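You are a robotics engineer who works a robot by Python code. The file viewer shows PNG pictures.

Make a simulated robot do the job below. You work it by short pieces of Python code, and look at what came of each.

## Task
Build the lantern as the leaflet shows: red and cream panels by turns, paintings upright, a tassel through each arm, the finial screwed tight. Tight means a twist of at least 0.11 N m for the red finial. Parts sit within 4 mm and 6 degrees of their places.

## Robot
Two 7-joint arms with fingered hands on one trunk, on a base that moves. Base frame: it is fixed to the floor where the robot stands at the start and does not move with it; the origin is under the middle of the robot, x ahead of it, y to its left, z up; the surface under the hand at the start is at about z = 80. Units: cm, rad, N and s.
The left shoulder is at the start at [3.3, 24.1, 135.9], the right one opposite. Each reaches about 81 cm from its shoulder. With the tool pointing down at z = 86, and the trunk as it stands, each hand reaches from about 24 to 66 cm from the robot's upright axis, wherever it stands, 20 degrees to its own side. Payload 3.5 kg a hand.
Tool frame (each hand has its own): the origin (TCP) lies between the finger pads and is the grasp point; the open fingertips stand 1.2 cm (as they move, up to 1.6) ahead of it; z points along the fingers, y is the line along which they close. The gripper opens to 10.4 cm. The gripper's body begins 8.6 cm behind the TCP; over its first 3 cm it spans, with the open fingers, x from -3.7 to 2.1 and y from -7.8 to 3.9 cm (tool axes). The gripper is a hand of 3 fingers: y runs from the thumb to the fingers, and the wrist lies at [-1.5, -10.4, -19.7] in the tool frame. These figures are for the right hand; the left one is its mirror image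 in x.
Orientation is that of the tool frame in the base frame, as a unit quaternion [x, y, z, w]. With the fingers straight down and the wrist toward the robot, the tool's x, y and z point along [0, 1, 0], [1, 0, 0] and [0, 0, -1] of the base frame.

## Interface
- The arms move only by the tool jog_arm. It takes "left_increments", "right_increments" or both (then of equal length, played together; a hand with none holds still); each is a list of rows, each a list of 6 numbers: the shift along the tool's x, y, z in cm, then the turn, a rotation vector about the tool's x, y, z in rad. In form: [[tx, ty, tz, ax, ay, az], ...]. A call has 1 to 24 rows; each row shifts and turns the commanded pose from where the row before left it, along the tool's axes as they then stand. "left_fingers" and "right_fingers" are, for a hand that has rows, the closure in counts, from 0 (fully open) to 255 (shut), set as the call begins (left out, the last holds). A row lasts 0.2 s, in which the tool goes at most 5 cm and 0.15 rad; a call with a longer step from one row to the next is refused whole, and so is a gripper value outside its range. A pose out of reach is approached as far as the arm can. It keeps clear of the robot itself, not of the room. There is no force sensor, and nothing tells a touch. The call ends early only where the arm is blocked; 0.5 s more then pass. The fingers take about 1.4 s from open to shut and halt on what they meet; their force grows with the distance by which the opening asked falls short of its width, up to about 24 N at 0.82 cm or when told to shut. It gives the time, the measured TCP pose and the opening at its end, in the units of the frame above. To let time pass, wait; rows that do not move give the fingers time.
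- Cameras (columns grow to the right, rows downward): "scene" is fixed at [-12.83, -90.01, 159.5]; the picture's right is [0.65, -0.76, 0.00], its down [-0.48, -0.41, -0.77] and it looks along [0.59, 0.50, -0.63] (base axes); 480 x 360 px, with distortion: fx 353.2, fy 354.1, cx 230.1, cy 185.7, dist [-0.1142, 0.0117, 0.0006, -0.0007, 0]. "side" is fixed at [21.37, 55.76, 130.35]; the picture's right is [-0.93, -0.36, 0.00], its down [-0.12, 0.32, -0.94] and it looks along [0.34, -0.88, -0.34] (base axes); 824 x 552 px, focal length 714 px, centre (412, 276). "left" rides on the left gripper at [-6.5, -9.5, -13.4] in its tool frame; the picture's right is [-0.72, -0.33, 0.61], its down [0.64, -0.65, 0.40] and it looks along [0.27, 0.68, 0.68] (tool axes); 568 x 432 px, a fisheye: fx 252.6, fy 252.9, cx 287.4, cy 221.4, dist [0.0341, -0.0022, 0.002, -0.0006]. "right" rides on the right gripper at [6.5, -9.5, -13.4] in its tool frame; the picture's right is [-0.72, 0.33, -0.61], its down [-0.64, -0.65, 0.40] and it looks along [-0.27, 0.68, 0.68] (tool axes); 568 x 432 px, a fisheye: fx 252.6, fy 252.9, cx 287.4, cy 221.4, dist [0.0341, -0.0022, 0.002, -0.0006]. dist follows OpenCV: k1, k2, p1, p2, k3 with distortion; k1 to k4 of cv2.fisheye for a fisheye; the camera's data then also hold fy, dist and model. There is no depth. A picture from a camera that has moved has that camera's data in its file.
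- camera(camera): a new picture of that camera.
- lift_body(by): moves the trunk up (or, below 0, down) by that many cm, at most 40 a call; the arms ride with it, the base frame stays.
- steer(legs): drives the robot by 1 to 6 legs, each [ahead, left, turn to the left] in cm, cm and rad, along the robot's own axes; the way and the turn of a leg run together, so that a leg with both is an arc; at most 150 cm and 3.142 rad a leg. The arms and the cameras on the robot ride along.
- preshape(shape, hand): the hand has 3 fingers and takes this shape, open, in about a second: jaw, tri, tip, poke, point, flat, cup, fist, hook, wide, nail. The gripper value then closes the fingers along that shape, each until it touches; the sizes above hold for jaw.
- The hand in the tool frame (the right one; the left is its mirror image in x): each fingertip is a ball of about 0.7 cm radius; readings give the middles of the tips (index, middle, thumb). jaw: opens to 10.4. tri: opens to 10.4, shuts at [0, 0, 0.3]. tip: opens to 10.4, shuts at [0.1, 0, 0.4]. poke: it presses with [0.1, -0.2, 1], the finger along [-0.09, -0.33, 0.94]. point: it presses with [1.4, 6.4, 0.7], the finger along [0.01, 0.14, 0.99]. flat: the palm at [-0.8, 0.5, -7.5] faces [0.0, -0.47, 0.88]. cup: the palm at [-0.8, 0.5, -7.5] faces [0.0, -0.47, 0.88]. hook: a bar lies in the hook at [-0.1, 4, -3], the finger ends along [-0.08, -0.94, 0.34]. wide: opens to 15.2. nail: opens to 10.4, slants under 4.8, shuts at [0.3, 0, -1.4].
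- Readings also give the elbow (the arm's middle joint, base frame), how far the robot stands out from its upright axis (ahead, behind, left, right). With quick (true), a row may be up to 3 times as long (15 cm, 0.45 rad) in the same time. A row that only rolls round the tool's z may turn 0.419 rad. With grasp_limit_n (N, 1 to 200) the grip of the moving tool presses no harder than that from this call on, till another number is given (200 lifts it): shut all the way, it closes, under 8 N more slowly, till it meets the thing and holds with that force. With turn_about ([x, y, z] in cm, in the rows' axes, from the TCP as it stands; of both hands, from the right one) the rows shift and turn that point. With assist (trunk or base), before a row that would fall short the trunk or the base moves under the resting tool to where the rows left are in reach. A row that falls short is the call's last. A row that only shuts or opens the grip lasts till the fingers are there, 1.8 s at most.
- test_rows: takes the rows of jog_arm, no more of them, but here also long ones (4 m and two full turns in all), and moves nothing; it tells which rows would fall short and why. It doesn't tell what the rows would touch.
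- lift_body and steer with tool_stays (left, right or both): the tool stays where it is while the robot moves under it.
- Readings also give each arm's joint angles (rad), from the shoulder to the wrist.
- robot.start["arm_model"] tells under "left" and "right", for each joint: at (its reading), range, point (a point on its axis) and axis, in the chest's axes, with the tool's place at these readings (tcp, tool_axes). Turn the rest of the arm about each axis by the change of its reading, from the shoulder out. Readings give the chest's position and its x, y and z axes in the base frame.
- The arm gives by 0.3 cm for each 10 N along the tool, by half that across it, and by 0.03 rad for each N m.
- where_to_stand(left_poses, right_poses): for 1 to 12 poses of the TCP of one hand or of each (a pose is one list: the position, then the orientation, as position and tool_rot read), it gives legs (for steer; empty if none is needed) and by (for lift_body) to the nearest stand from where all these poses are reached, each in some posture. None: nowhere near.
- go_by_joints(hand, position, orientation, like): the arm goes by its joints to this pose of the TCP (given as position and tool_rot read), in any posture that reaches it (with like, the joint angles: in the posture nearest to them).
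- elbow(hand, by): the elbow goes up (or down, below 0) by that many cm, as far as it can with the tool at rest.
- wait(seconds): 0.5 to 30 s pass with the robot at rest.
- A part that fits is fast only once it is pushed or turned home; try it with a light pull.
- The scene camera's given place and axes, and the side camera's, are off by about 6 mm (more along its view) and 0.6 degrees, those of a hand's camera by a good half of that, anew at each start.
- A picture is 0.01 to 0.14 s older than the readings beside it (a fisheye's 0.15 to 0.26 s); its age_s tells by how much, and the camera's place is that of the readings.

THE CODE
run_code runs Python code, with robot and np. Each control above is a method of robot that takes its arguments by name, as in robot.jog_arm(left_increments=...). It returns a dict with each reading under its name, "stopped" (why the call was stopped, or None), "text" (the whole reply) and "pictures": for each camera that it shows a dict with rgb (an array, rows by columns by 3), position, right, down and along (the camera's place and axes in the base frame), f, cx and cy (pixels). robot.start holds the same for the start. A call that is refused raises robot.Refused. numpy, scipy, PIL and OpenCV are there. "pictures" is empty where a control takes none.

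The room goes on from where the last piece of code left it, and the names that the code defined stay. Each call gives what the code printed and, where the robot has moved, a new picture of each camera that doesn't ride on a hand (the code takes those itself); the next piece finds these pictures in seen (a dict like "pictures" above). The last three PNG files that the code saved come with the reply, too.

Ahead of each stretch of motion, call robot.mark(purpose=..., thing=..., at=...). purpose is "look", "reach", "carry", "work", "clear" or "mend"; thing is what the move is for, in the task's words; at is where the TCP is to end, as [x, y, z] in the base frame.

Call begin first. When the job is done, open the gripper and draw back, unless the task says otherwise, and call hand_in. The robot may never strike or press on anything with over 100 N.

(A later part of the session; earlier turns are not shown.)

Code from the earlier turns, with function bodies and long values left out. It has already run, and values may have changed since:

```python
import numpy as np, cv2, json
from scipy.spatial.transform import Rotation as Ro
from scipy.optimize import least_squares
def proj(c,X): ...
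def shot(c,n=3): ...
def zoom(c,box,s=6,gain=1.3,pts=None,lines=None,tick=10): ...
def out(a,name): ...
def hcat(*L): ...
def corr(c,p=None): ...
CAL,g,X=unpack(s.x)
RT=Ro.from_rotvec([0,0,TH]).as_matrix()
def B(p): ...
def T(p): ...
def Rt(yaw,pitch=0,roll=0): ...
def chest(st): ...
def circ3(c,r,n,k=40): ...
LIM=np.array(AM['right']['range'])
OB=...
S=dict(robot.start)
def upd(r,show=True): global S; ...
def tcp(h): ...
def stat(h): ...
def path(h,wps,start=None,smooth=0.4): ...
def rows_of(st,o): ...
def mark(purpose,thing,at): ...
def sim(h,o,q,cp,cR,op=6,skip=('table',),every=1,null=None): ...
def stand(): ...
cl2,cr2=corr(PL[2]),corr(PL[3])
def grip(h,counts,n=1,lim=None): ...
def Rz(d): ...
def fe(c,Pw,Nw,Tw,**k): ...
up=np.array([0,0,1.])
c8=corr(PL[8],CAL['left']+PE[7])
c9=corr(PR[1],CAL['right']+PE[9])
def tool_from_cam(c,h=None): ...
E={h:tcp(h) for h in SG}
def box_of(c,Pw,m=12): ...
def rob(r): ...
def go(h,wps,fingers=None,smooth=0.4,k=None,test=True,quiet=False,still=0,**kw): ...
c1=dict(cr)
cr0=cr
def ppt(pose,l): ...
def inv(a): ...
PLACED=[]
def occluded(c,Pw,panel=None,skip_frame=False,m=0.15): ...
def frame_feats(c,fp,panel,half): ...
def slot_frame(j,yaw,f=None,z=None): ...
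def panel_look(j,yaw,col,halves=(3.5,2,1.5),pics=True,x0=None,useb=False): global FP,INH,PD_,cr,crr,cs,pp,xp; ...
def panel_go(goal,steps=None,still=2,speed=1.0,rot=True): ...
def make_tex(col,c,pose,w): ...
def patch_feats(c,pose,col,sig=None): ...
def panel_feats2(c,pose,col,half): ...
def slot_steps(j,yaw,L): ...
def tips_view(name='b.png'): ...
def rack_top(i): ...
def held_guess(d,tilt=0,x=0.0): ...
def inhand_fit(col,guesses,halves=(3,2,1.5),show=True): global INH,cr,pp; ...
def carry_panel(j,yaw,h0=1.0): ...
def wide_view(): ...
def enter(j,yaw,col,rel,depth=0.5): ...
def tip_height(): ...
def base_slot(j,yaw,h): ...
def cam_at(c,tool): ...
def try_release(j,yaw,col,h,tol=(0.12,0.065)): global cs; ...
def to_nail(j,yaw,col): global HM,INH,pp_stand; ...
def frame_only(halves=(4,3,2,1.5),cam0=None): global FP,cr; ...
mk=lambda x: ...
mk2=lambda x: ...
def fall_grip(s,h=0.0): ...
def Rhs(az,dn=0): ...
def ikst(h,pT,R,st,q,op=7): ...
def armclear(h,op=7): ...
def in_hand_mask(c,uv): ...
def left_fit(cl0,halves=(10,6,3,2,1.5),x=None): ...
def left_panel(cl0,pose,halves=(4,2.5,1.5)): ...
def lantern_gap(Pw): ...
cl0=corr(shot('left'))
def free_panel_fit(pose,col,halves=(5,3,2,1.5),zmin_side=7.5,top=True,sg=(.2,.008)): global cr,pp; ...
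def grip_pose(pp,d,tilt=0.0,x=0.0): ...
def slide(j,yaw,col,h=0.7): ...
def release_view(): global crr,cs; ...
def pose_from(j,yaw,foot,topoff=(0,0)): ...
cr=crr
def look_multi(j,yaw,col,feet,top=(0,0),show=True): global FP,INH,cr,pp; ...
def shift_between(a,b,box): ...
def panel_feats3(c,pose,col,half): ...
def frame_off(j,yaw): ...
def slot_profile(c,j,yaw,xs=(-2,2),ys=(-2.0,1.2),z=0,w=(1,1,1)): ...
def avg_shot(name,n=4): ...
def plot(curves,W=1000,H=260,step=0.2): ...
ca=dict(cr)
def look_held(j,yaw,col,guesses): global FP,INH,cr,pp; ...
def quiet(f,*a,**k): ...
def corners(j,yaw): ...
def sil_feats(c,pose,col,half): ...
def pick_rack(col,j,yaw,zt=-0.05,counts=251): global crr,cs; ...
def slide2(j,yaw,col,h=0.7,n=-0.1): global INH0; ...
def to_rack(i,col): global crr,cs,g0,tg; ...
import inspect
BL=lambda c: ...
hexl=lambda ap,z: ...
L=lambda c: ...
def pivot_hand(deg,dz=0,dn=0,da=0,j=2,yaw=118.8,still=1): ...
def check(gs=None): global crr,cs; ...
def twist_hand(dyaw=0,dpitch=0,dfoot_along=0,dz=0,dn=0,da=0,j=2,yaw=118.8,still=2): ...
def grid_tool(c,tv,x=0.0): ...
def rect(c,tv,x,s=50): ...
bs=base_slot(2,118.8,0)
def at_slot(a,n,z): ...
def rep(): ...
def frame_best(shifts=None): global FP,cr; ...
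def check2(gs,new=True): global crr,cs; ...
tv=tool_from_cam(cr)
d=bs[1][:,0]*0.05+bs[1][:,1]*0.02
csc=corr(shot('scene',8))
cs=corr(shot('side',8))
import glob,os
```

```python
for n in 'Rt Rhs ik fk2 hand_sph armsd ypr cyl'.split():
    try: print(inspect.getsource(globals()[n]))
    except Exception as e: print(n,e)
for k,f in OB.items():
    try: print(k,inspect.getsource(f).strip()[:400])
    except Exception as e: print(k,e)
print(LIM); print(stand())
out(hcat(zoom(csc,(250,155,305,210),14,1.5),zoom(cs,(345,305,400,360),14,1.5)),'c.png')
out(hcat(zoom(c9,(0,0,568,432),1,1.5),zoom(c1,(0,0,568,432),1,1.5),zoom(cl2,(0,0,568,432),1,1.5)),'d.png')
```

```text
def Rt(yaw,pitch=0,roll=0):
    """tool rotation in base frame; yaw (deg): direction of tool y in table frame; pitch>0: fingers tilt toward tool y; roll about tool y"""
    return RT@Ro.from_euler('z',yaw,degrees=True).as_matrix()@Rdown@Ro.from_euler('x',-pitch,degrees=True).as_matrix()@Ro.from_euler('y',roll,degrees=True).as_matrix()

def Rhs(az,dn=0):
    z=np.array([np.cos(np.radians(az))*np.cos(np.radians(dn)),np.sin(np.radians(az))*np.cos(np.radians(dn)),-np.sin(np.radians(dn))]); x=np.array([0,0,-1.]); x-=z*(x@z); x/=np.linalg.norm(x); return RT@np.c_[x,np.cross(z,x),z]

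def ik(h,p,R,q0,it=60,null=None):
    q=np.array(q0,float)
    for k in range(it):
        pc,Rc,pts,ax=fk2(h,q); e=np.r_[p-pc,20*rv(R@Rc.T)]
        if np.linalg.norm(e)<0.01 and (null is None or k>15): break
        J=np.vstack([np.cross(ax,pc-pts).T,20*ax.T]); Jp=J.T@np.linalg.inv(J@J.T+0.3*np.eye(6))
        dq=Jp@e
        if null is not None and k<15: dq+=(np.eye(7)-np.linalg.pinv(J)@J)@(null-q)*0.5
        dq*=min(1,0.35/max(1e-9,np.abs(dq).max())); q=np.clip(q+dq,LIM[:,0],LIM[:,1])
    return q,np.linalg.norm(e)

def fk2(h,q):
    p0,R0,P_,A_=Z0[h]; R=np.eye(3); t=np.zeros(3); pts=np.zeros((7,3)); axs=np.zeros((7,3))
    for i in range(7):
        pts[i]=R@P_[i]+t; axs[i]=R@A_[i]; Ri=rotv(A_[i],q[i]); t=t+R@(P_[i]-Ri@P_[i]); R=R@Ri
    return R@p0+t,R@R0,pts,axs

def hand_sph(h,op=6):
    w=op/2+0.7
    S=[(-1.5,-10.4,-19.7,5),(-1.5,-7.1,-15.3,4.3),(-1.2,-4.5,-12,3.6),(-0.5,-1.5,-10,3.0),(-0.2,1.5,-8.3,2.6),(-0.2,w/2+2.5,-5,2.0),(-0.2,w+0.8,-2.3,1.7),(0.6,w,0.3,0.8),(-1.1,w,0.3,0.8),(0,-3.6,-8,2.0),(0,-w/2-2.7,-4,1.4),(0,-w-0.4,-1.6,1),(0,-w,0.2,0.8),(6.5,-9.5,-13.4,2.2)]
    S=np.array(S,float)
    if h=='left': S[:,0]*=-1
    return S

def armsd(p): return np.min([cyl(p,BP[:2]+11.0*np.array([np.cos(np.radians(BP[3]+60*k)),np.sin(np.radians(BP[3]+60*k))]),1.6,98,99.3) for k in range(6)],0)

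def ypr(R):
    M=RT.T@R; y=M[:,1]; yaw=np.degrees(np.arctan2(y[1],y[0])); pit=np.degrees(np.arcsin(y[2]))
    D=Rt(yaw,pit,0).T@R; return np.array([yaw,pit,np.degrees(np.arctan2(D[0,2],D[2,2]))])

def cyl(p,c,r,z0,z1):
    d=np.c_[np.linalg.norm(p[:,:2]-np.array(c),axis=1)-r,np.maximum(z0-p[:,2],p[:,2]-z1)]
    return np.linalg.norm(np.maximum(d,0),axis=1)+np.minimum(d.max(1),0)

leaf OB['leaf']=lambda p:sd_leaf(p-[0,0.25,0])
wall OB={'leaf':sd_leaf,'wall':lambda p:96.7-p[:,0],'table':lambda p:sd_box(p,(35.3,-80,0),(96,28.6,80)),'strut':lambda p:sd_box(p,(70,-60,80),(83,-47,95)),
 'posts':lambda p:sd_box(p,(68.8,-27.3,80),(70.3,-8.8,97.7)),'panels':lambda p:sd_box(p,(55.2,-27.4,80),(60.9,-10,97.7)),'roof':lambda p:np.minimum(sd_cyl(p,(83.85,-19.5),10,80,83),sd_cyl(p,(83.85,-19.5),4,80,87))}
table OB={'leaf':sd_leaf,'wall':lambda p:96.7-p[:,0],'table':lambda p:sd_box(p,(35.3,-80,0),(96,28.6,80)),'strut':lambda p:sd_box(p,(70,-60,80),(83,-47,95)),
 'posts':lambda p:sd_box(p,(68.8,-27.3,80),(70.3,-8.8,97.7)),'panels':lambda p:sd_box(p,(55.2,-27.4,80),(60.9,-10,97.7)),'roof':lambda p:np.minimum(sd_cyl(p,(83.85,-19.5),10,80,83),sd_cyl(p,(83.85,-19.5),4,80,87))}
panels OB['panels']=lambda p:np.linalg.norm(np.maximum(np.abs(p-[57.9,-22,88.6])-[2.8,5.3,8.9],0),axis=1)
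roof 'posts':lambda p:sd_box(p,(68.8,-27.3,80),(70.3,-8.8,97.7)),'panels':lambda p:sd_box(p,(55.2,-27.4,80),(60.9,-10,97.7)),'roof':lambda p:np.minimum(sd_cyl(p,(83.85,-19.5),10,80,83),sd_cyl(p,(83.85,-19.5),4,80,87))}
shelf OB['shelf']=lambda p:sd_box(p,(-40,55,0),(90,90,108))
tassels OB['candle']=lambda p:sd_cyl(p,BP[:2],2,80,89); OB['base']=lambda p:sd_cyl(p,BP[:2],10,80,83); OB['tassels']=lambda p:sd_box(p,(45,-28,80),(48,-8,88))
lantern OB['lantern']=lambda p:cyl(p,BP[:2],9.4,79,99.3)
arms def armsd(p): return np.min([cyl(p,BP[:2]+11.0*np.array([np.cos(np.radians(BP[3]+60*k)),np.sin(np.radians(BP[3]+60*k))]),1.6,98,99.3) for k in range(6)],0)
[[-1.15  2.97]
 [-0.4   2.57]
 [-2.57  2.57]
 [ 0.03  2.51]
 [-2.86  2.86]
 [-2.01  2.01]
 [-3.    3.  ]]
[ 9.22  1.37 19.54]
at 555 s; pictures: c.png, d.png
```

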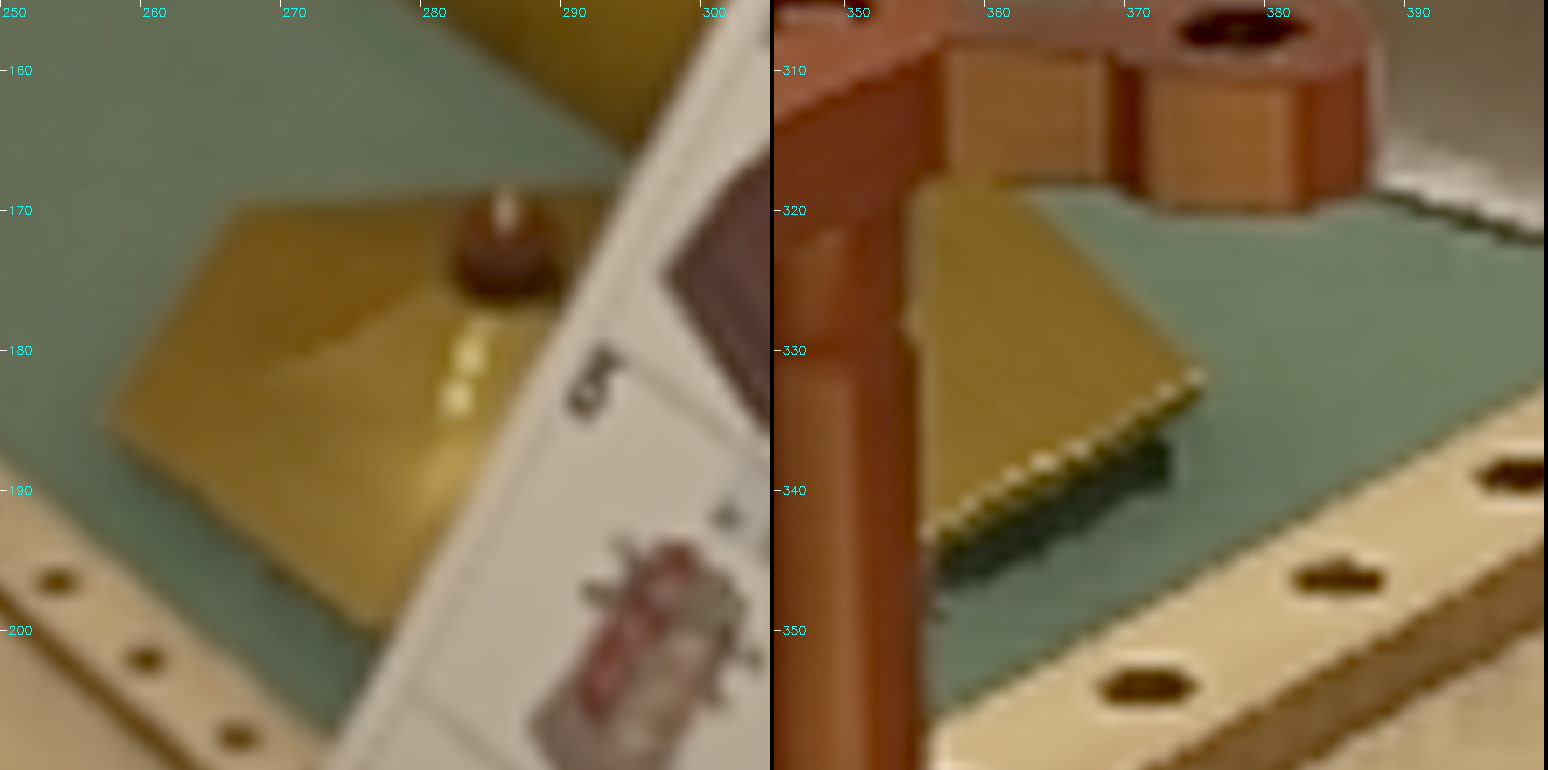

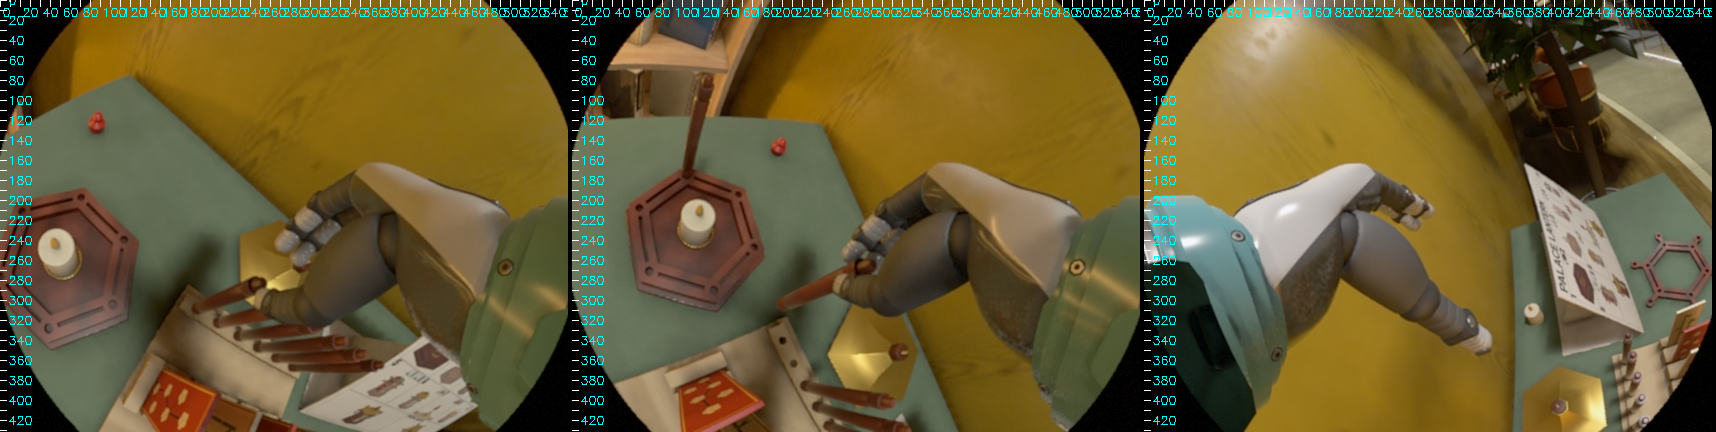

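```python
out(hcat(zoom(c1,(245,300,355,410),7,1.3),zoom(cl2,(370,355,475,432),8,1.3)),'c.png')
K=X['knob']
out(hcat(zoom(c1,box_of(c1,K,16),20,1.5),zoom(cl2,box_of(cl2,K,14),20,1.5),zoom(cr0,box_of(cr0,K,16),16,1.5)),'d.png')
print([ (c['name'],proj(c,K)) for c in (c1,cl2,cr0,csc,ca,c8,cl0)])
```

```text
[('right', array([[329.3 , 351.51]])), ('left', array([[411.96, 406.37]])), ('right', array([[372.1 , 432.45]])), ('scene', array([[286.41, 171.38]])), ('right', array([[350.39, 492.82]])), ('left', array([[304.03, 129.12]])), ('left', array([[295.42, 326.46]]))]
at 555 s; pictures: c.png, d.png
```

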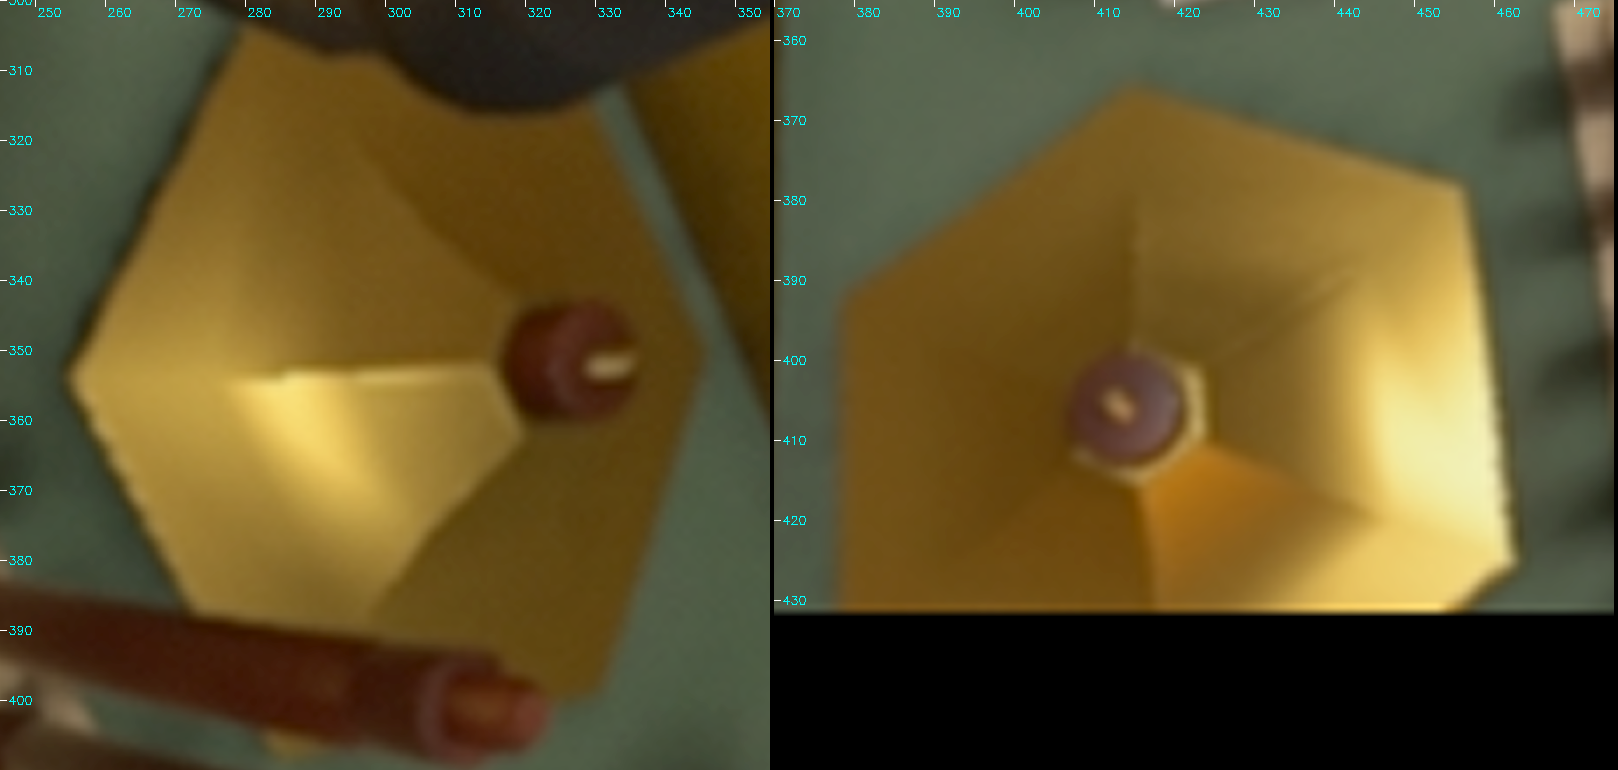

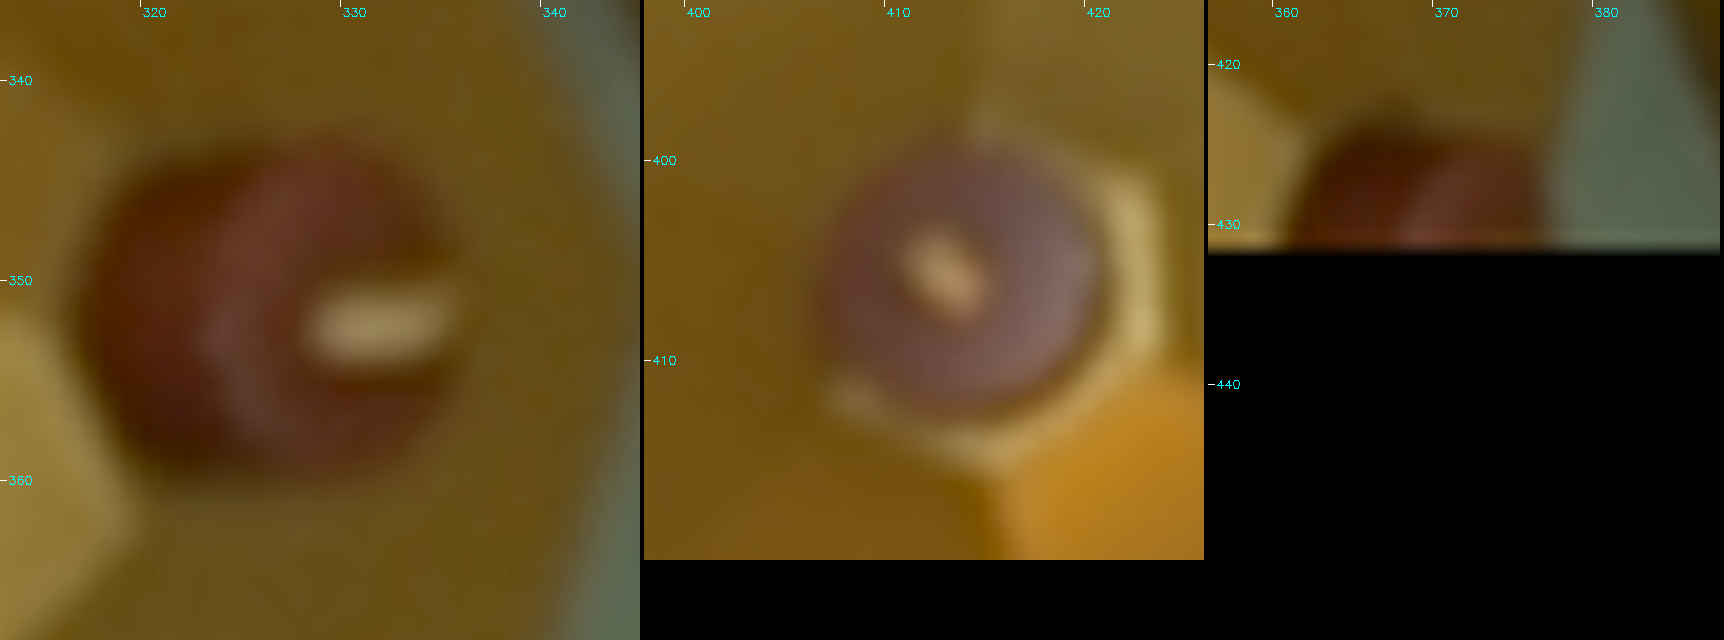

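```python
def roof_corners(u,v,yaw,R_,z): a=np.radians(yaw+60*np.arange(6)); return np.array([B([u+R_*np.cos(t),v+R_*np.sin(t),z]) for t in a])
obs={'c1':(c1,[(254.5,353.5),(345.5,351),(330.5,399)],(329.5,351.3),(334.6,352)),
     'cl2':(cl2,[(414.5,365.5),(456,378.5),(462.5,425.5),(378,392.5)],(413.6,405.8),(412.2,405)),
     'sc':(csc,[(257,185),(267,169.5)],(286.2,172.3),(286,169)),'cs':(cs,[(376,331.7)],None,None)}
def f(x):
    r=[]
    for i,(k,(c,cn,kt,stp)) in enumerate(obs.items()):
        d=x[7+2*i:9+2*i]; uv=proj(c,roof_corners(*x[:5]))+d
        for p in cn: j=np.argmin(np.linalg.norm(uv-p,axis=1)); r+=list((uv[j]-p)/0.5)
        if kt: r+=list((proj(c,B([x[0],x[1],x[5]]))[0]+d-kt)/0.5)+list((proj(c,B([x[0],x[1],x[6]]))[0]+d-stp)/0.6)
        r+=list(d/(1.5 if i<2 else 0.5))
    return np.array(r)
s=least_squares(f,np.r_[83.8,-19.3,32,10.2,80.7,85.8,87,np.zeros(8)]); print(s.x,np.round(s.fun,1)); RF=s.x[:7].copy()
def roof_lines(c,rf,d=(0,0),kr=1.35,kh=1.7):
    C=roof_corners(*rf[:5]); L=[proj(c,np.vstack([np.linspace(a,b,8) for a,b in zip(C,np.roll(C,-1,0))]))+d]
    for z in (rf[5],rf[5]-kh): L.append((proj(c,circ3(B([rf[0],rf[1],z]),kr,up))+d,(0,255,0)))
    L.append((proj(c,circ3(B([rf[0],rf[1],rf[6]]),0.3,up))+d,(255,0,255))); return L
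out(hcat(zoom(c1,(245,300,355,410),7,1.3,lines=roof_lines(c1,RF,s.x[7:9])),zoom(cl2,(370,355,475,432),8,1.3,lines=roof_lines(cl2,RF,s.x[9:11]))),'c.png')
```

```text
[ 83.72 -19.25  30.69  10.07  80.77  85.88  87.     0.19   0.18   1.13  -0.51  -0.03   0.4   -0.22  -0.13] [ 0.2  0.8  0.6 -1.1 -0.5  0.4 -0.5  0.9  0.1 -1.1  0.1  0.1  0.  -0.2  0.4  0.2 -1.2  0.2  0.3 -0.9 -0.2  0.4  0.5  0.4  0.8 -0.3  0.3 -0.2 -0.6  0.4 -0.2
 -1.2  0.7  0.2 -0.1  0.8  0.4  0.3 -0.4 -0.3]
at 555 s; pictures: c.png
```

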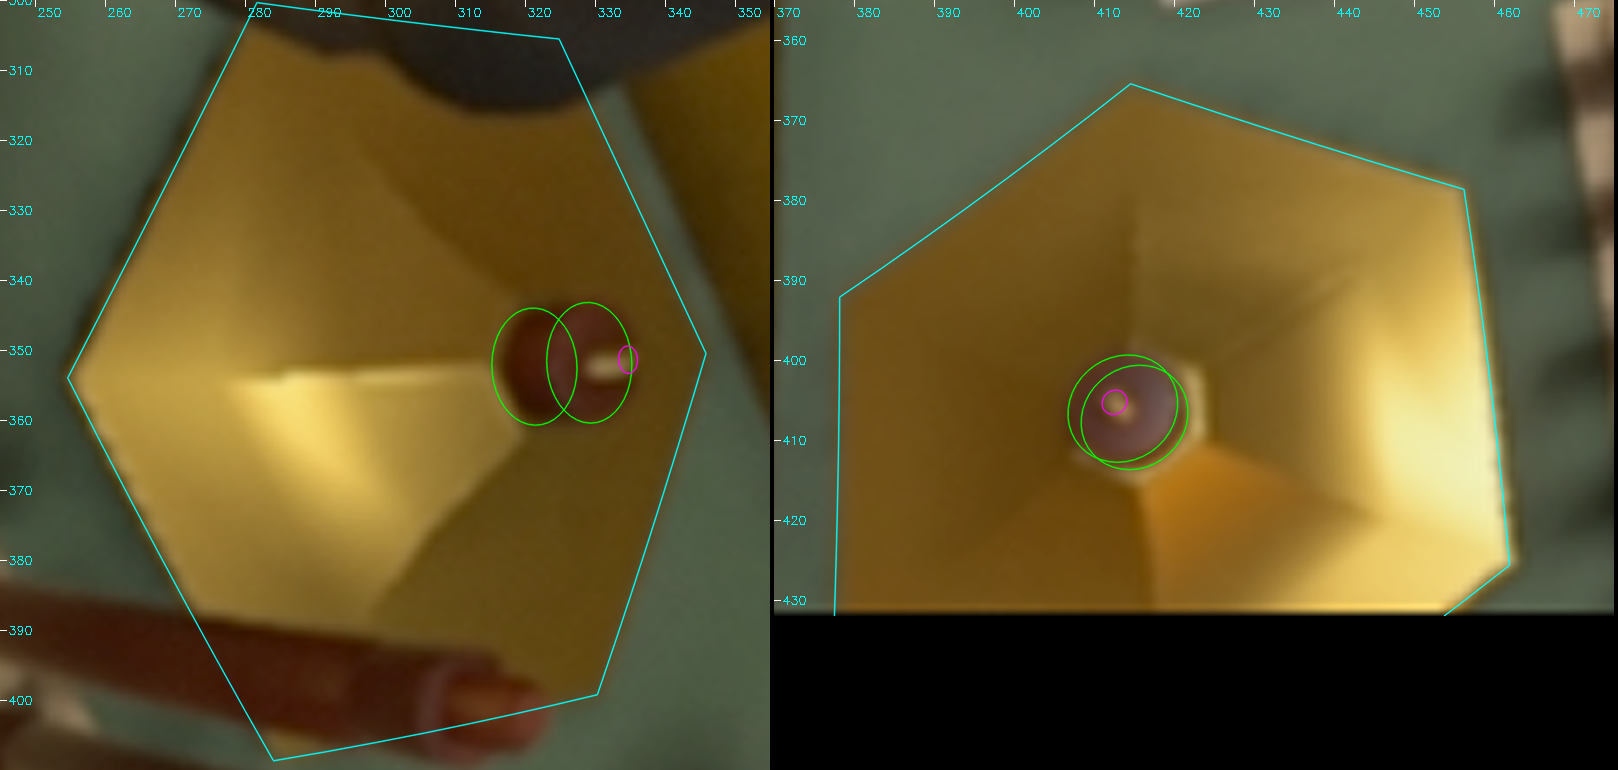

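```python
for k in ('panels','posts','candle','base','strut'): OB.pop(k,None)
E['right']=tool_from_cam(cr); e=E['right']
Rr=Rt(0.7,2,0)
W=[(at_slot(0,-0.05,102.3),Rt(121,2.5,0),2.2),(at_slot(0,-0.5,105),Rt(118,2.5,0),3.0),(np.array([70,-2,107]),Rt(60,2,0),5,0.145),(np.array([83.6,-19.3,104]),Rr,4.5,0.145)]
st,o=path('right',W,start=e); print(len(o))
cp,cR=chest(S); q=sim('right',o,np.array(S['right_joint angles']),cp,cR,op=4,every=2)
print(robot.test_rows(right_increments=rows_of(st,o)[:24])['text'])
for d in (10,14,18): ikst('right',np.array([83.7,-19.3,85.6]),Rr,(9.22,1.37,19.5,d),q,4)
```

```text
21
0 [60.13 13.24 95.15] e0.01 [ 1.26  0.09 -1.76  0.45  2.4  -1.19 -1.76] elb z 124.9 lantern (-5.3, 12)
2 [60.14 13.21 98.82] e0.01 [ 1.36  0.22 -1.79  0.75  2.37 -1.1  -1.58] elb z 127.7 lantern (-1.6, 12)
4 [ 60.36  12.84 103.31] e0.00 [ 1.47  0.32 -1.82  0.96  2.35 -1.03 -1.4 ] elb z 131.0 lantern (2.9, 12)
6 [ 62.33   9.78 105.41] e0.00 [ 1.55  0.48 -1.87  1.16  2.32 -0.87 -1.18] elb z 133.2 lantern (5.0, 12)
8 [ 65.03   5.63 105.97] e0.00 [ 1.62  0.63 -1.97  1.31  2.26 -0.68 -0.92] elb z 135.0 lantern (5.6, 12)
10 [ 67.73   1.49 106.53] e0.00 [ 1.73  0.72 -2.12  1.41  2.17 -0.51 -0.62] elb z 137.2 lantern (6.1, 12)
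12 [ 70.67  -2.8  106.77] e0.00 [ 1.87  0.75 -2.33  1.46  2.06 -0.36 -0.27] elb z 139.8 arms (6.5, 7)
14 [ 74.32  -7.49 106.05] e0.01 [ 1.96  0.7  -2.57  1.41  1.97 -0.22  0.1 ] elb z 141.6 arms (8.0, 7)
16 [ 78.05 -12.24 105.22] e0.01 [ 1.91  0.72 -2.57  1.31  1.61 -0.27  0.62] elb z 140.5 arms (13.0, 7)
18 [ 81.77 -16.97 104.4 ] e0.01 [ 1.84  0.69 -2.57  1.14  1.55 -0.35  0.87] elb z 138.9 wall (9.3, 5)
20 [ 83.6 -19.3 104. ] e0.00 [ 1.78  0.66 -2.55  1.01  1.61 -0.4   0.91] elb z 137.7 wall (7.4, 5)
every row is in reach
right fingertips at the last pose, as now bent (base frame): [[78.8, -40.1, 104.1], [78.4, -41.7, 104.2], [73.3, -39.3, 104.0]]
(9.22, 1.37, 19.5, 10) [ 83.7 -19.3  85.6] e0.00 [ 1.65  0.62 -2.57  0.94  1.35 -0.26  1.21] elb [ 51.79 -26.42 122.83] roof (-2.1, 7)
(9.22, 1.37, 19.5, 14) [ 83.7 -19.3  85.6] e0.01 [ 1.83  0.71 -2.57  1.13  1.22 -0.35  1.29] elb [ 52.12 -28.64 122.4 ] roof (-2.1, 7)
(9.22, 1.37, 19.5, 18) [ 83.7 -19.3  85.6] e0.01 [ 2.    0.79 -2.57  1.28  1.21 -0.43  1.26] elb [ 51.97 -30.57 121.21] roof (-2.1, 7)
at 555 s; pictures: scene, side
```

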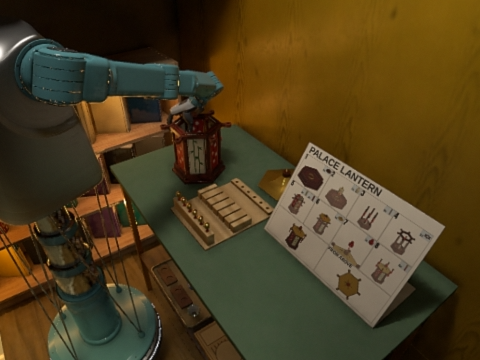

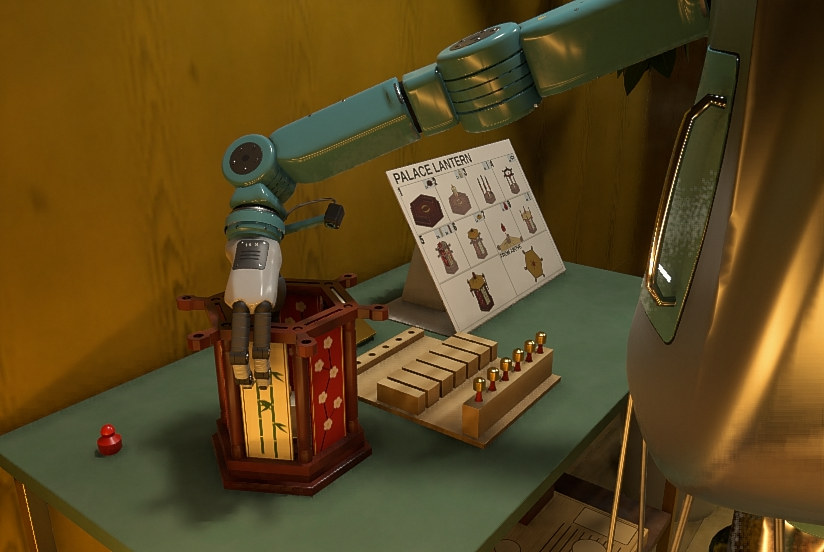

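```python
mark('reach','roof',[83.7,-19.25,85.6])
go('right',W,fingers=146,still=1)
crr=corr(shot('right')); cs=corr(shot('side'))
out(hcat(zoom(crr,(0,0,568,432),1,1.5),zoom(crr,(140,220,330,400),4,1.4,lines=roof_lines(crr,RF))),'c.png')
```

```text
right t=559.6 aim [ 83.6 -19.3 104. ] read-aim [-0.03  0.23  0.33] [-0.34  0.08  0.14] w 4.42 q [ 1.6   0.78 -2.07  1.01  1.29 -0.6   0.87] elb [ 48.81 -30.55 134.6 ]
at 560 s; pictures: scene, side, c.png
```

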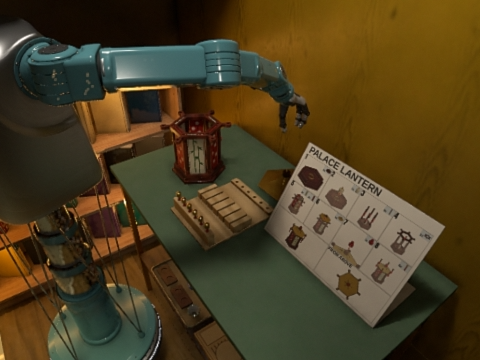

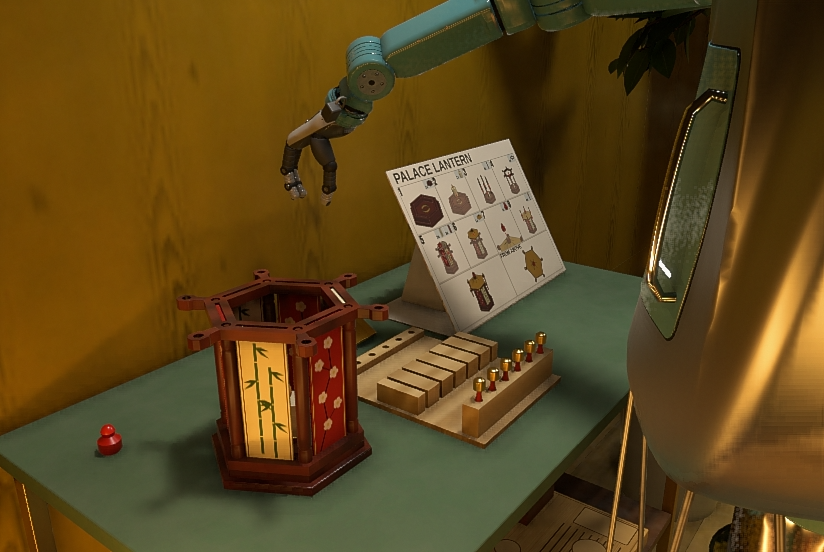

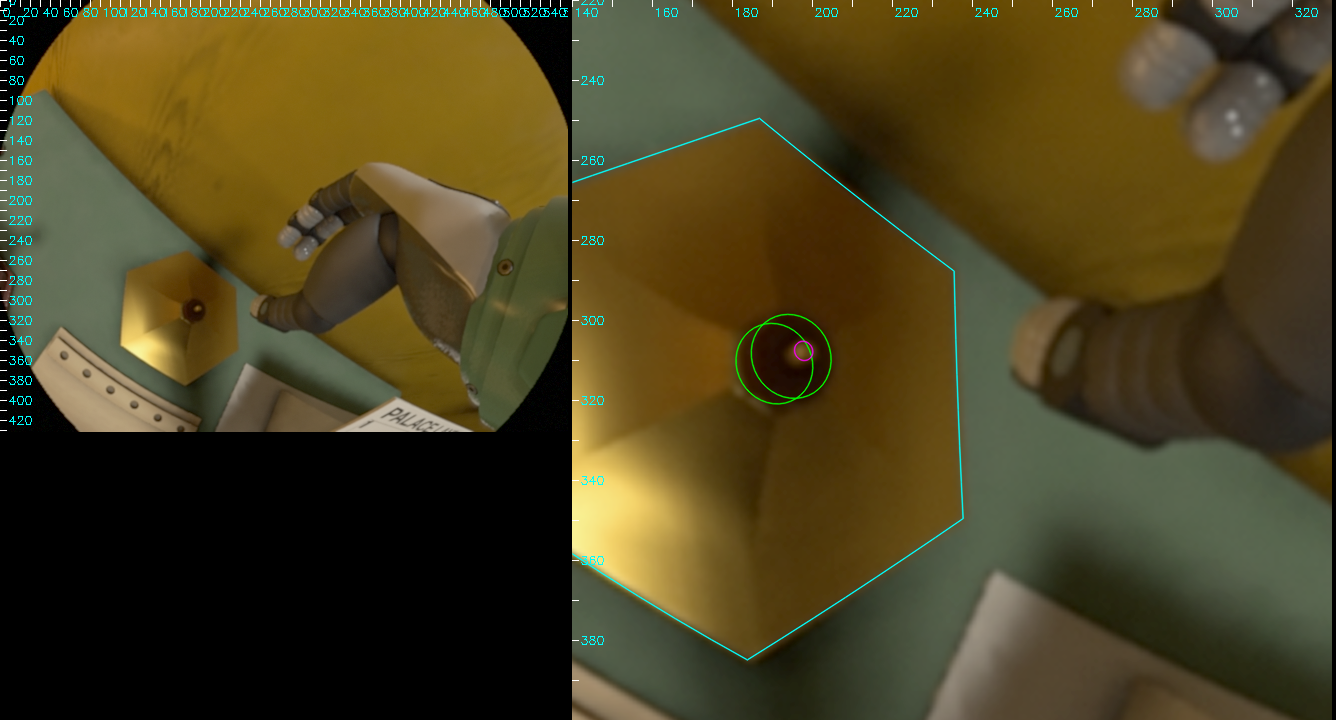

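```python
cs_ref=corr(shot('side',8)); cr_roof1=crr
p0={h:tcp(h) for h in ('left','right')}
upd(robot.lift_body(by=-13.5))
for h in ('left','right'):
    m=tcp(h); E[h]=(E[h][0]+m[0]-p0[h][0],m[1]@p0[h][1].T@E[h][1]); stat(h)
upd(robot.wait(seconds=0.5)) if False else None
crr=corr(shot('right')); cs=corr(shot('side'))
out(zoom(crr,(110,170,350,400),4,1.6,lines=roof_lines(crr,RF)),'c.png')
```

```text
left t=561.9 T [28.01 35.2  74.52] ypr [ 54.7    0.15 -59.97] w 7.82 q [-0.61  0.    0.33  1.8   1.76 -0.54 -0.54] elb [-10.11  21.1   97.77]
right t=561.9 T [ 83.78 -19.14  91.01] ypr [ 1.01  2.17 -0.39] w 4.42 q [ 1.16  0.9  -1.09  1.2   0.82 -0.96  0.71] elb [ 48.07 -33.68 112.86]
at 562 s; pictures: scene, side, c.png
```

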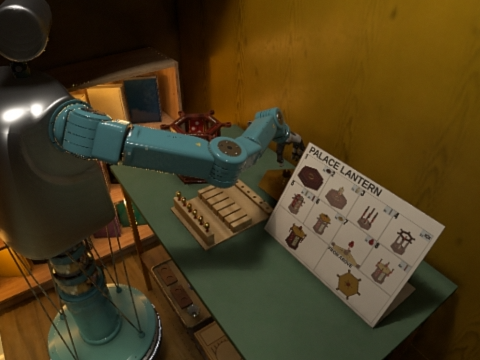

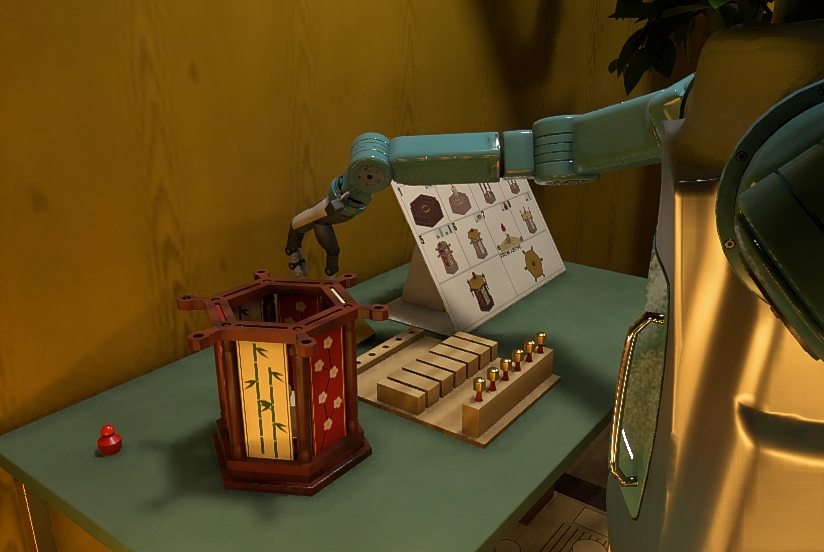

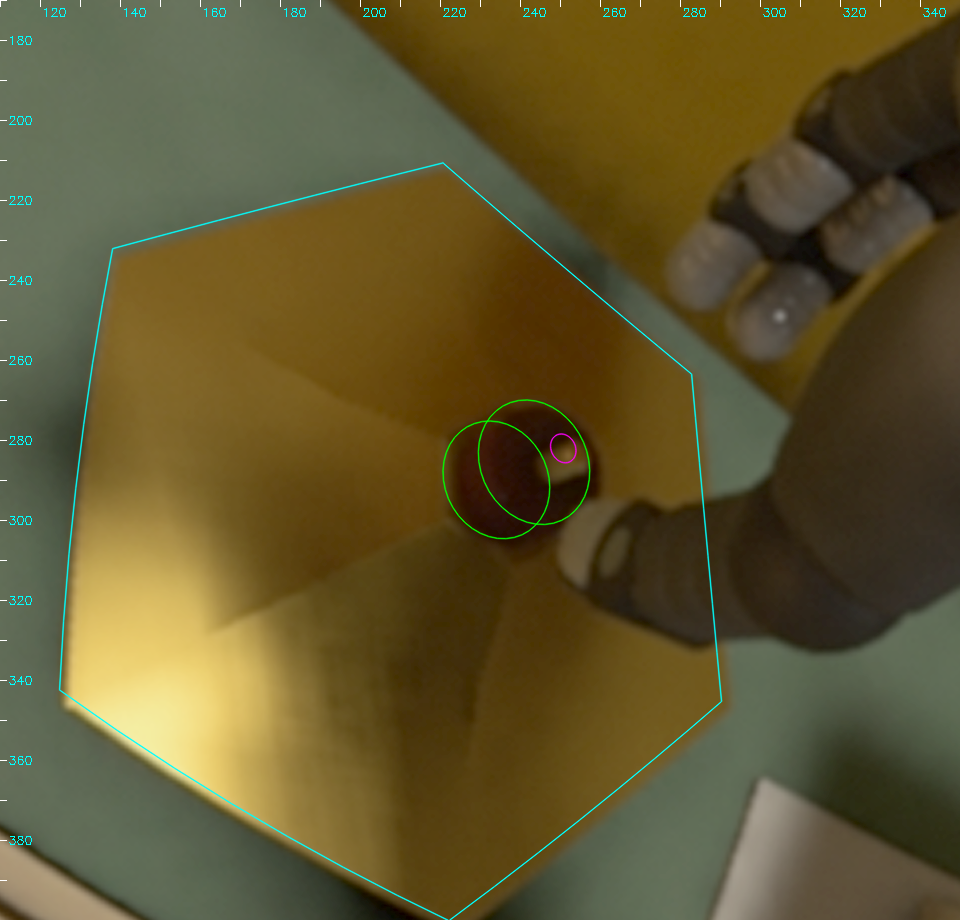

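```python
RD=np.array([10.07,1.4,5.11,3.65])   # corner radius, knob radius, knob top and knob foot over the eave's top
def hex_pts(R_,n=12,m=0.06):
    C=np.array([[R_*np.cos(k*np.pi/3),R_*np.sin(k*np.pi/3),0] for k in range(7)]); t=np.linspace(m,1-m,n)[:,None]
    P_=np.vstack([C[k]*(1-t)+C[k+1]*t for k in range(6)]); N_=np.vstack([np.tile([np.cos((k+.5)*np.pi/3),np.sin((k+.5)*np.pi/3),0],(n,1)) for k in range(6)]); return P_,N_,np.cross([0,0,1],N_)
def knob_pts(c,pose,rd,n=36):
    o=ppt(inv(pose),c['position'])[0]; a=np.arange(n)*2*np.pi/n; N_=np.c_[np.cos(a),np.sin(a),0*a]; P_=rd[1]*N_
    face=((o-P_)*N_).sum(1)>0; P_=P_+np.where(face,rd[3],rd[2])[:,None]*[0,0,1]; return P_,N_,np.cross([0,0,1],N_),face
def roof_pose(rf): return (B([rf[0],rf[1],rf[4]]),RT@Rz(rf[2]))
def roof_feats(c,pose,rd,half,w=(-0.5,0,1),thr=2.0,mask=None):
    p,R=pose; P_,N_,T_=hex_pts(rd[0]); e,n,b=fe(c,P_@R.T+p,N_@R.T,T_@R.T,half=half,w=w); ok=(b>thr)&~in_hand_mask(c,e)&(e[:,1]<428)&(e[:,1]>3)
    if mask is not None: ok&=mask(P_@R.T+p,e)
    K_,KN,KT,face=knob_pts(c,pose,rd); e2,n2,b2=fe(c,K_@R.T+p,KN@R.T,KT@R.T,half=half,w=(0,1,0)); ok2=(b2>1.5)&~in_hand_mask(c,e2)
    return ok,e,n,ok2,e2,n2
def roof_draw(c,pose,rd):
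    p,R=pose; C=np.array([[rd[0]*np.cos(k*np.pi/3),rd[0]*np.sin(k*np.pi/3),0] for k in range(7)]); L=[proj(c,ppt(pose,np.vstack([np.linspace(a,b,8) for a,b in zip(C[:-1],C[1:])])))]
    for z in rd[2:4]: L.append((proj(c,circ3(p+R[:,2]*z,rd[1],R[:,2])),(0,255,0)))
    L.append((proj(c,circ3(p+R[:,2]*(rd[2]+1.12),0.3,R[:,2])),(255,0,255))); return L
def pmove(pose,x): return (pose[0]+B(x[:3]),Ro.from_rotvec(B(x[3:6])).as_matrix()@pose[1])
P0=roof_pose(RF); x=np.zeros(16); cams=[cr_roof1,crr]
SG=np.r_[[.4]*3,[.006]*2,.03,[.15]*3,[.006]*3,.15,.15,.2,.3]
def un(x): return [pmove(pmove(P0,x[:6]),x[6:12]),pmove(P0,x[:6])],RD+x[12:]
for half in (6,4,2.5,1.5):
    ps,rd=un(x); D=[roof_feats(c,p,rd,half) for c,p in zip(cams,ps)]
    def f(x):
        ps,rd=un(x); f.r=[]
        for c,p,d in zip(cams,ps,D):
            f.r.append(((proj(c,ppt(p,hex_pts(rd[0])[0]))-d[1])*d[2]).sum(1)[d[0]]); f.r.append(((proj(c,ppt(p,knob_pts(c,p,rd)[0]))-d[4])*d[5]).sum(1)[d[3]])
        return np.r_[0.6*rob(np.concatenate(f.r)/0.4),x/SG]
    x=least_squares(f,x,x_scale=SG).x
f(x); ps,rd=un(x); print(x[:3],np.degrees(x[3:6]),'|',x[6:9],np.degrees(x[9:12]),rd,[(len(r),np.median(np.abs(r)).round(2)) for r in f.r]); print(T(ps[1][0]))
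out(hcat(zoom(crr,(110,190,310,410),4,1.6,lines=roof_draw(crr,ps[1],rd)),zoom(crr,(210,260,270,320),12,2.2,lines=roof_draw(crr,ps[1],rd))),'c.png')
```

```text
[-0.25 -0.16  0.24] [-0.18 -0.08  0.27] | [ 0.09  0.14 -0.03] [ 0.04  0.1  -0.01] [10.09  1.38  5.25  3.67] [(72, np.float64(0.26)), (34, np.float64(0.24)), (58, np.float64(0.21)), (24, np.float64(0.18))]
[ 83.48 -19.41  81.01]
at 562 s; pictures: c.png
```

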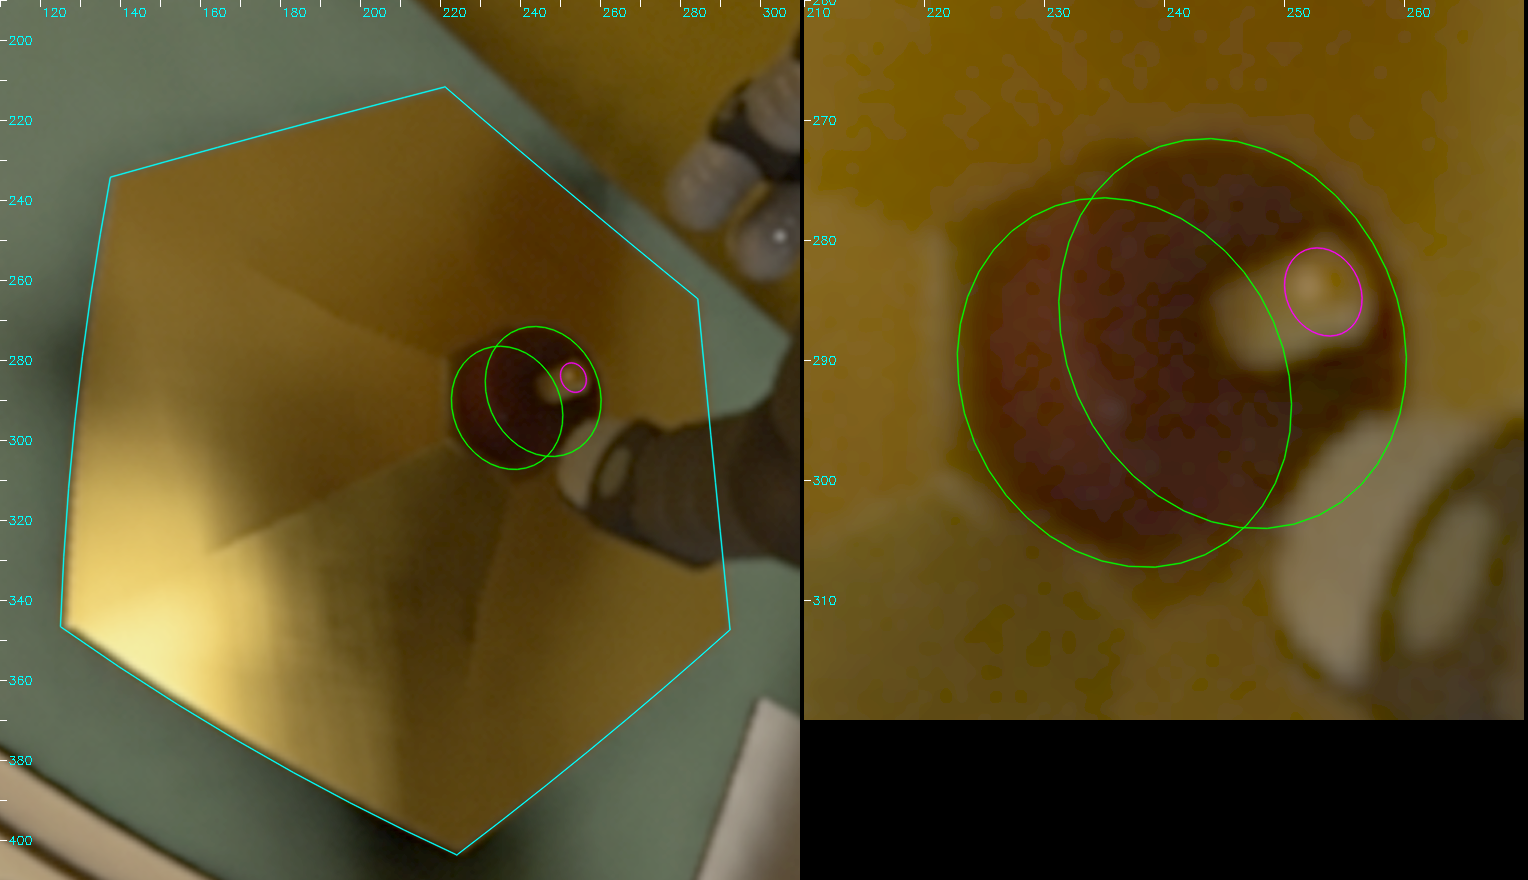

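```python
RD=rd.copy(); RP=ps[1]
def roof_fit(c,pose,halves=(6,4,2.5,1.5),sg=None,w=(-0.5,0,1),mask=None,show=True,thr=2.0):
    SG=np.r_[[.4]*3,[.01]*2,.03] if sg is None else np.array(sg); x=np.zeros(6)
    for half in halves:
        p=pmove(pose,x); d=roof_feats(c,p,RD,half,w=w,mask=mask,thr=thr)
        def f(x):
            p=pmove(pose,x); f.r=[((proj(c,ppt(p,hex_pts(RD[0])[0]))-d[1])*d[2]).sum(1)[d[0]],((proj(c,ppt(p,knob_pts(c,p,RD)[0]))-d[4])*d[5]).sum(1)[d[3]]]
            return np.r_[0.6*rob(np.concatenate(f.r)/0.4),x/SG]
        x=least_squares(f,x,x_scale=SG).x
    f(x); p=pmove(pose,x)
    if show: print('roof moved',x[:3],np.degrees(x[3:]),'at',T(p[0]),[(len(r),float(np.median(np.abs(r)).round(2)) if len(r) else 0) for r in f.r])
    return p
E['right']=tool_from_cam(crr)
Rr=Rt(0.9,2,0); top=RP[0]+RP[1][:,2]*RD[2]
tg=top-up*0.03+Rr[:,0]*0.17
go('right',[(T(tg)+[0,0,1.6],Rr,2.0),(T(tg),Rr,0.8)],smooth=0.2,still=1,k=0)
crr=corr(shot('right')); RP=roof_fit(crr,RP); tv=tool_from_cam(crr)
print('knob top in tool',ppt(inv(tv),RP[0]+RP[1][:,2]*RD[2]),S['right_fingertips'])
out(zoom(crr,(130,150,380,420),4,1.7,lines=roof_draw(crr,RP,RD)),'c.png')
```

```text
right t=563.1 aim [ 83.47 -19.22  86.23] read-aim [ 0.1   0.16 -0.22] [-0.04 -0.29  0.03] w 4.42 q [ 1.08  0.85 -1.09  1.13  0.78 -0.84  0.73] elb [ 47.97 -32.85 110.78]
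roof moved [ 0.07 -0.01 -0.35] [ 0.35 -0.5  -0.04] at [ 83.55 -19.42  80.66] [(55, 0.1), (6, 1.44)]
knob top in tool [[-0.23 -0.06  0.02]] [[0.61, 2.91, 0.38], [-1.17, 2.93, 0.43], [0.06, -3.0, 0.22]]
at 563 s; pictures: scene, side, c.png
```

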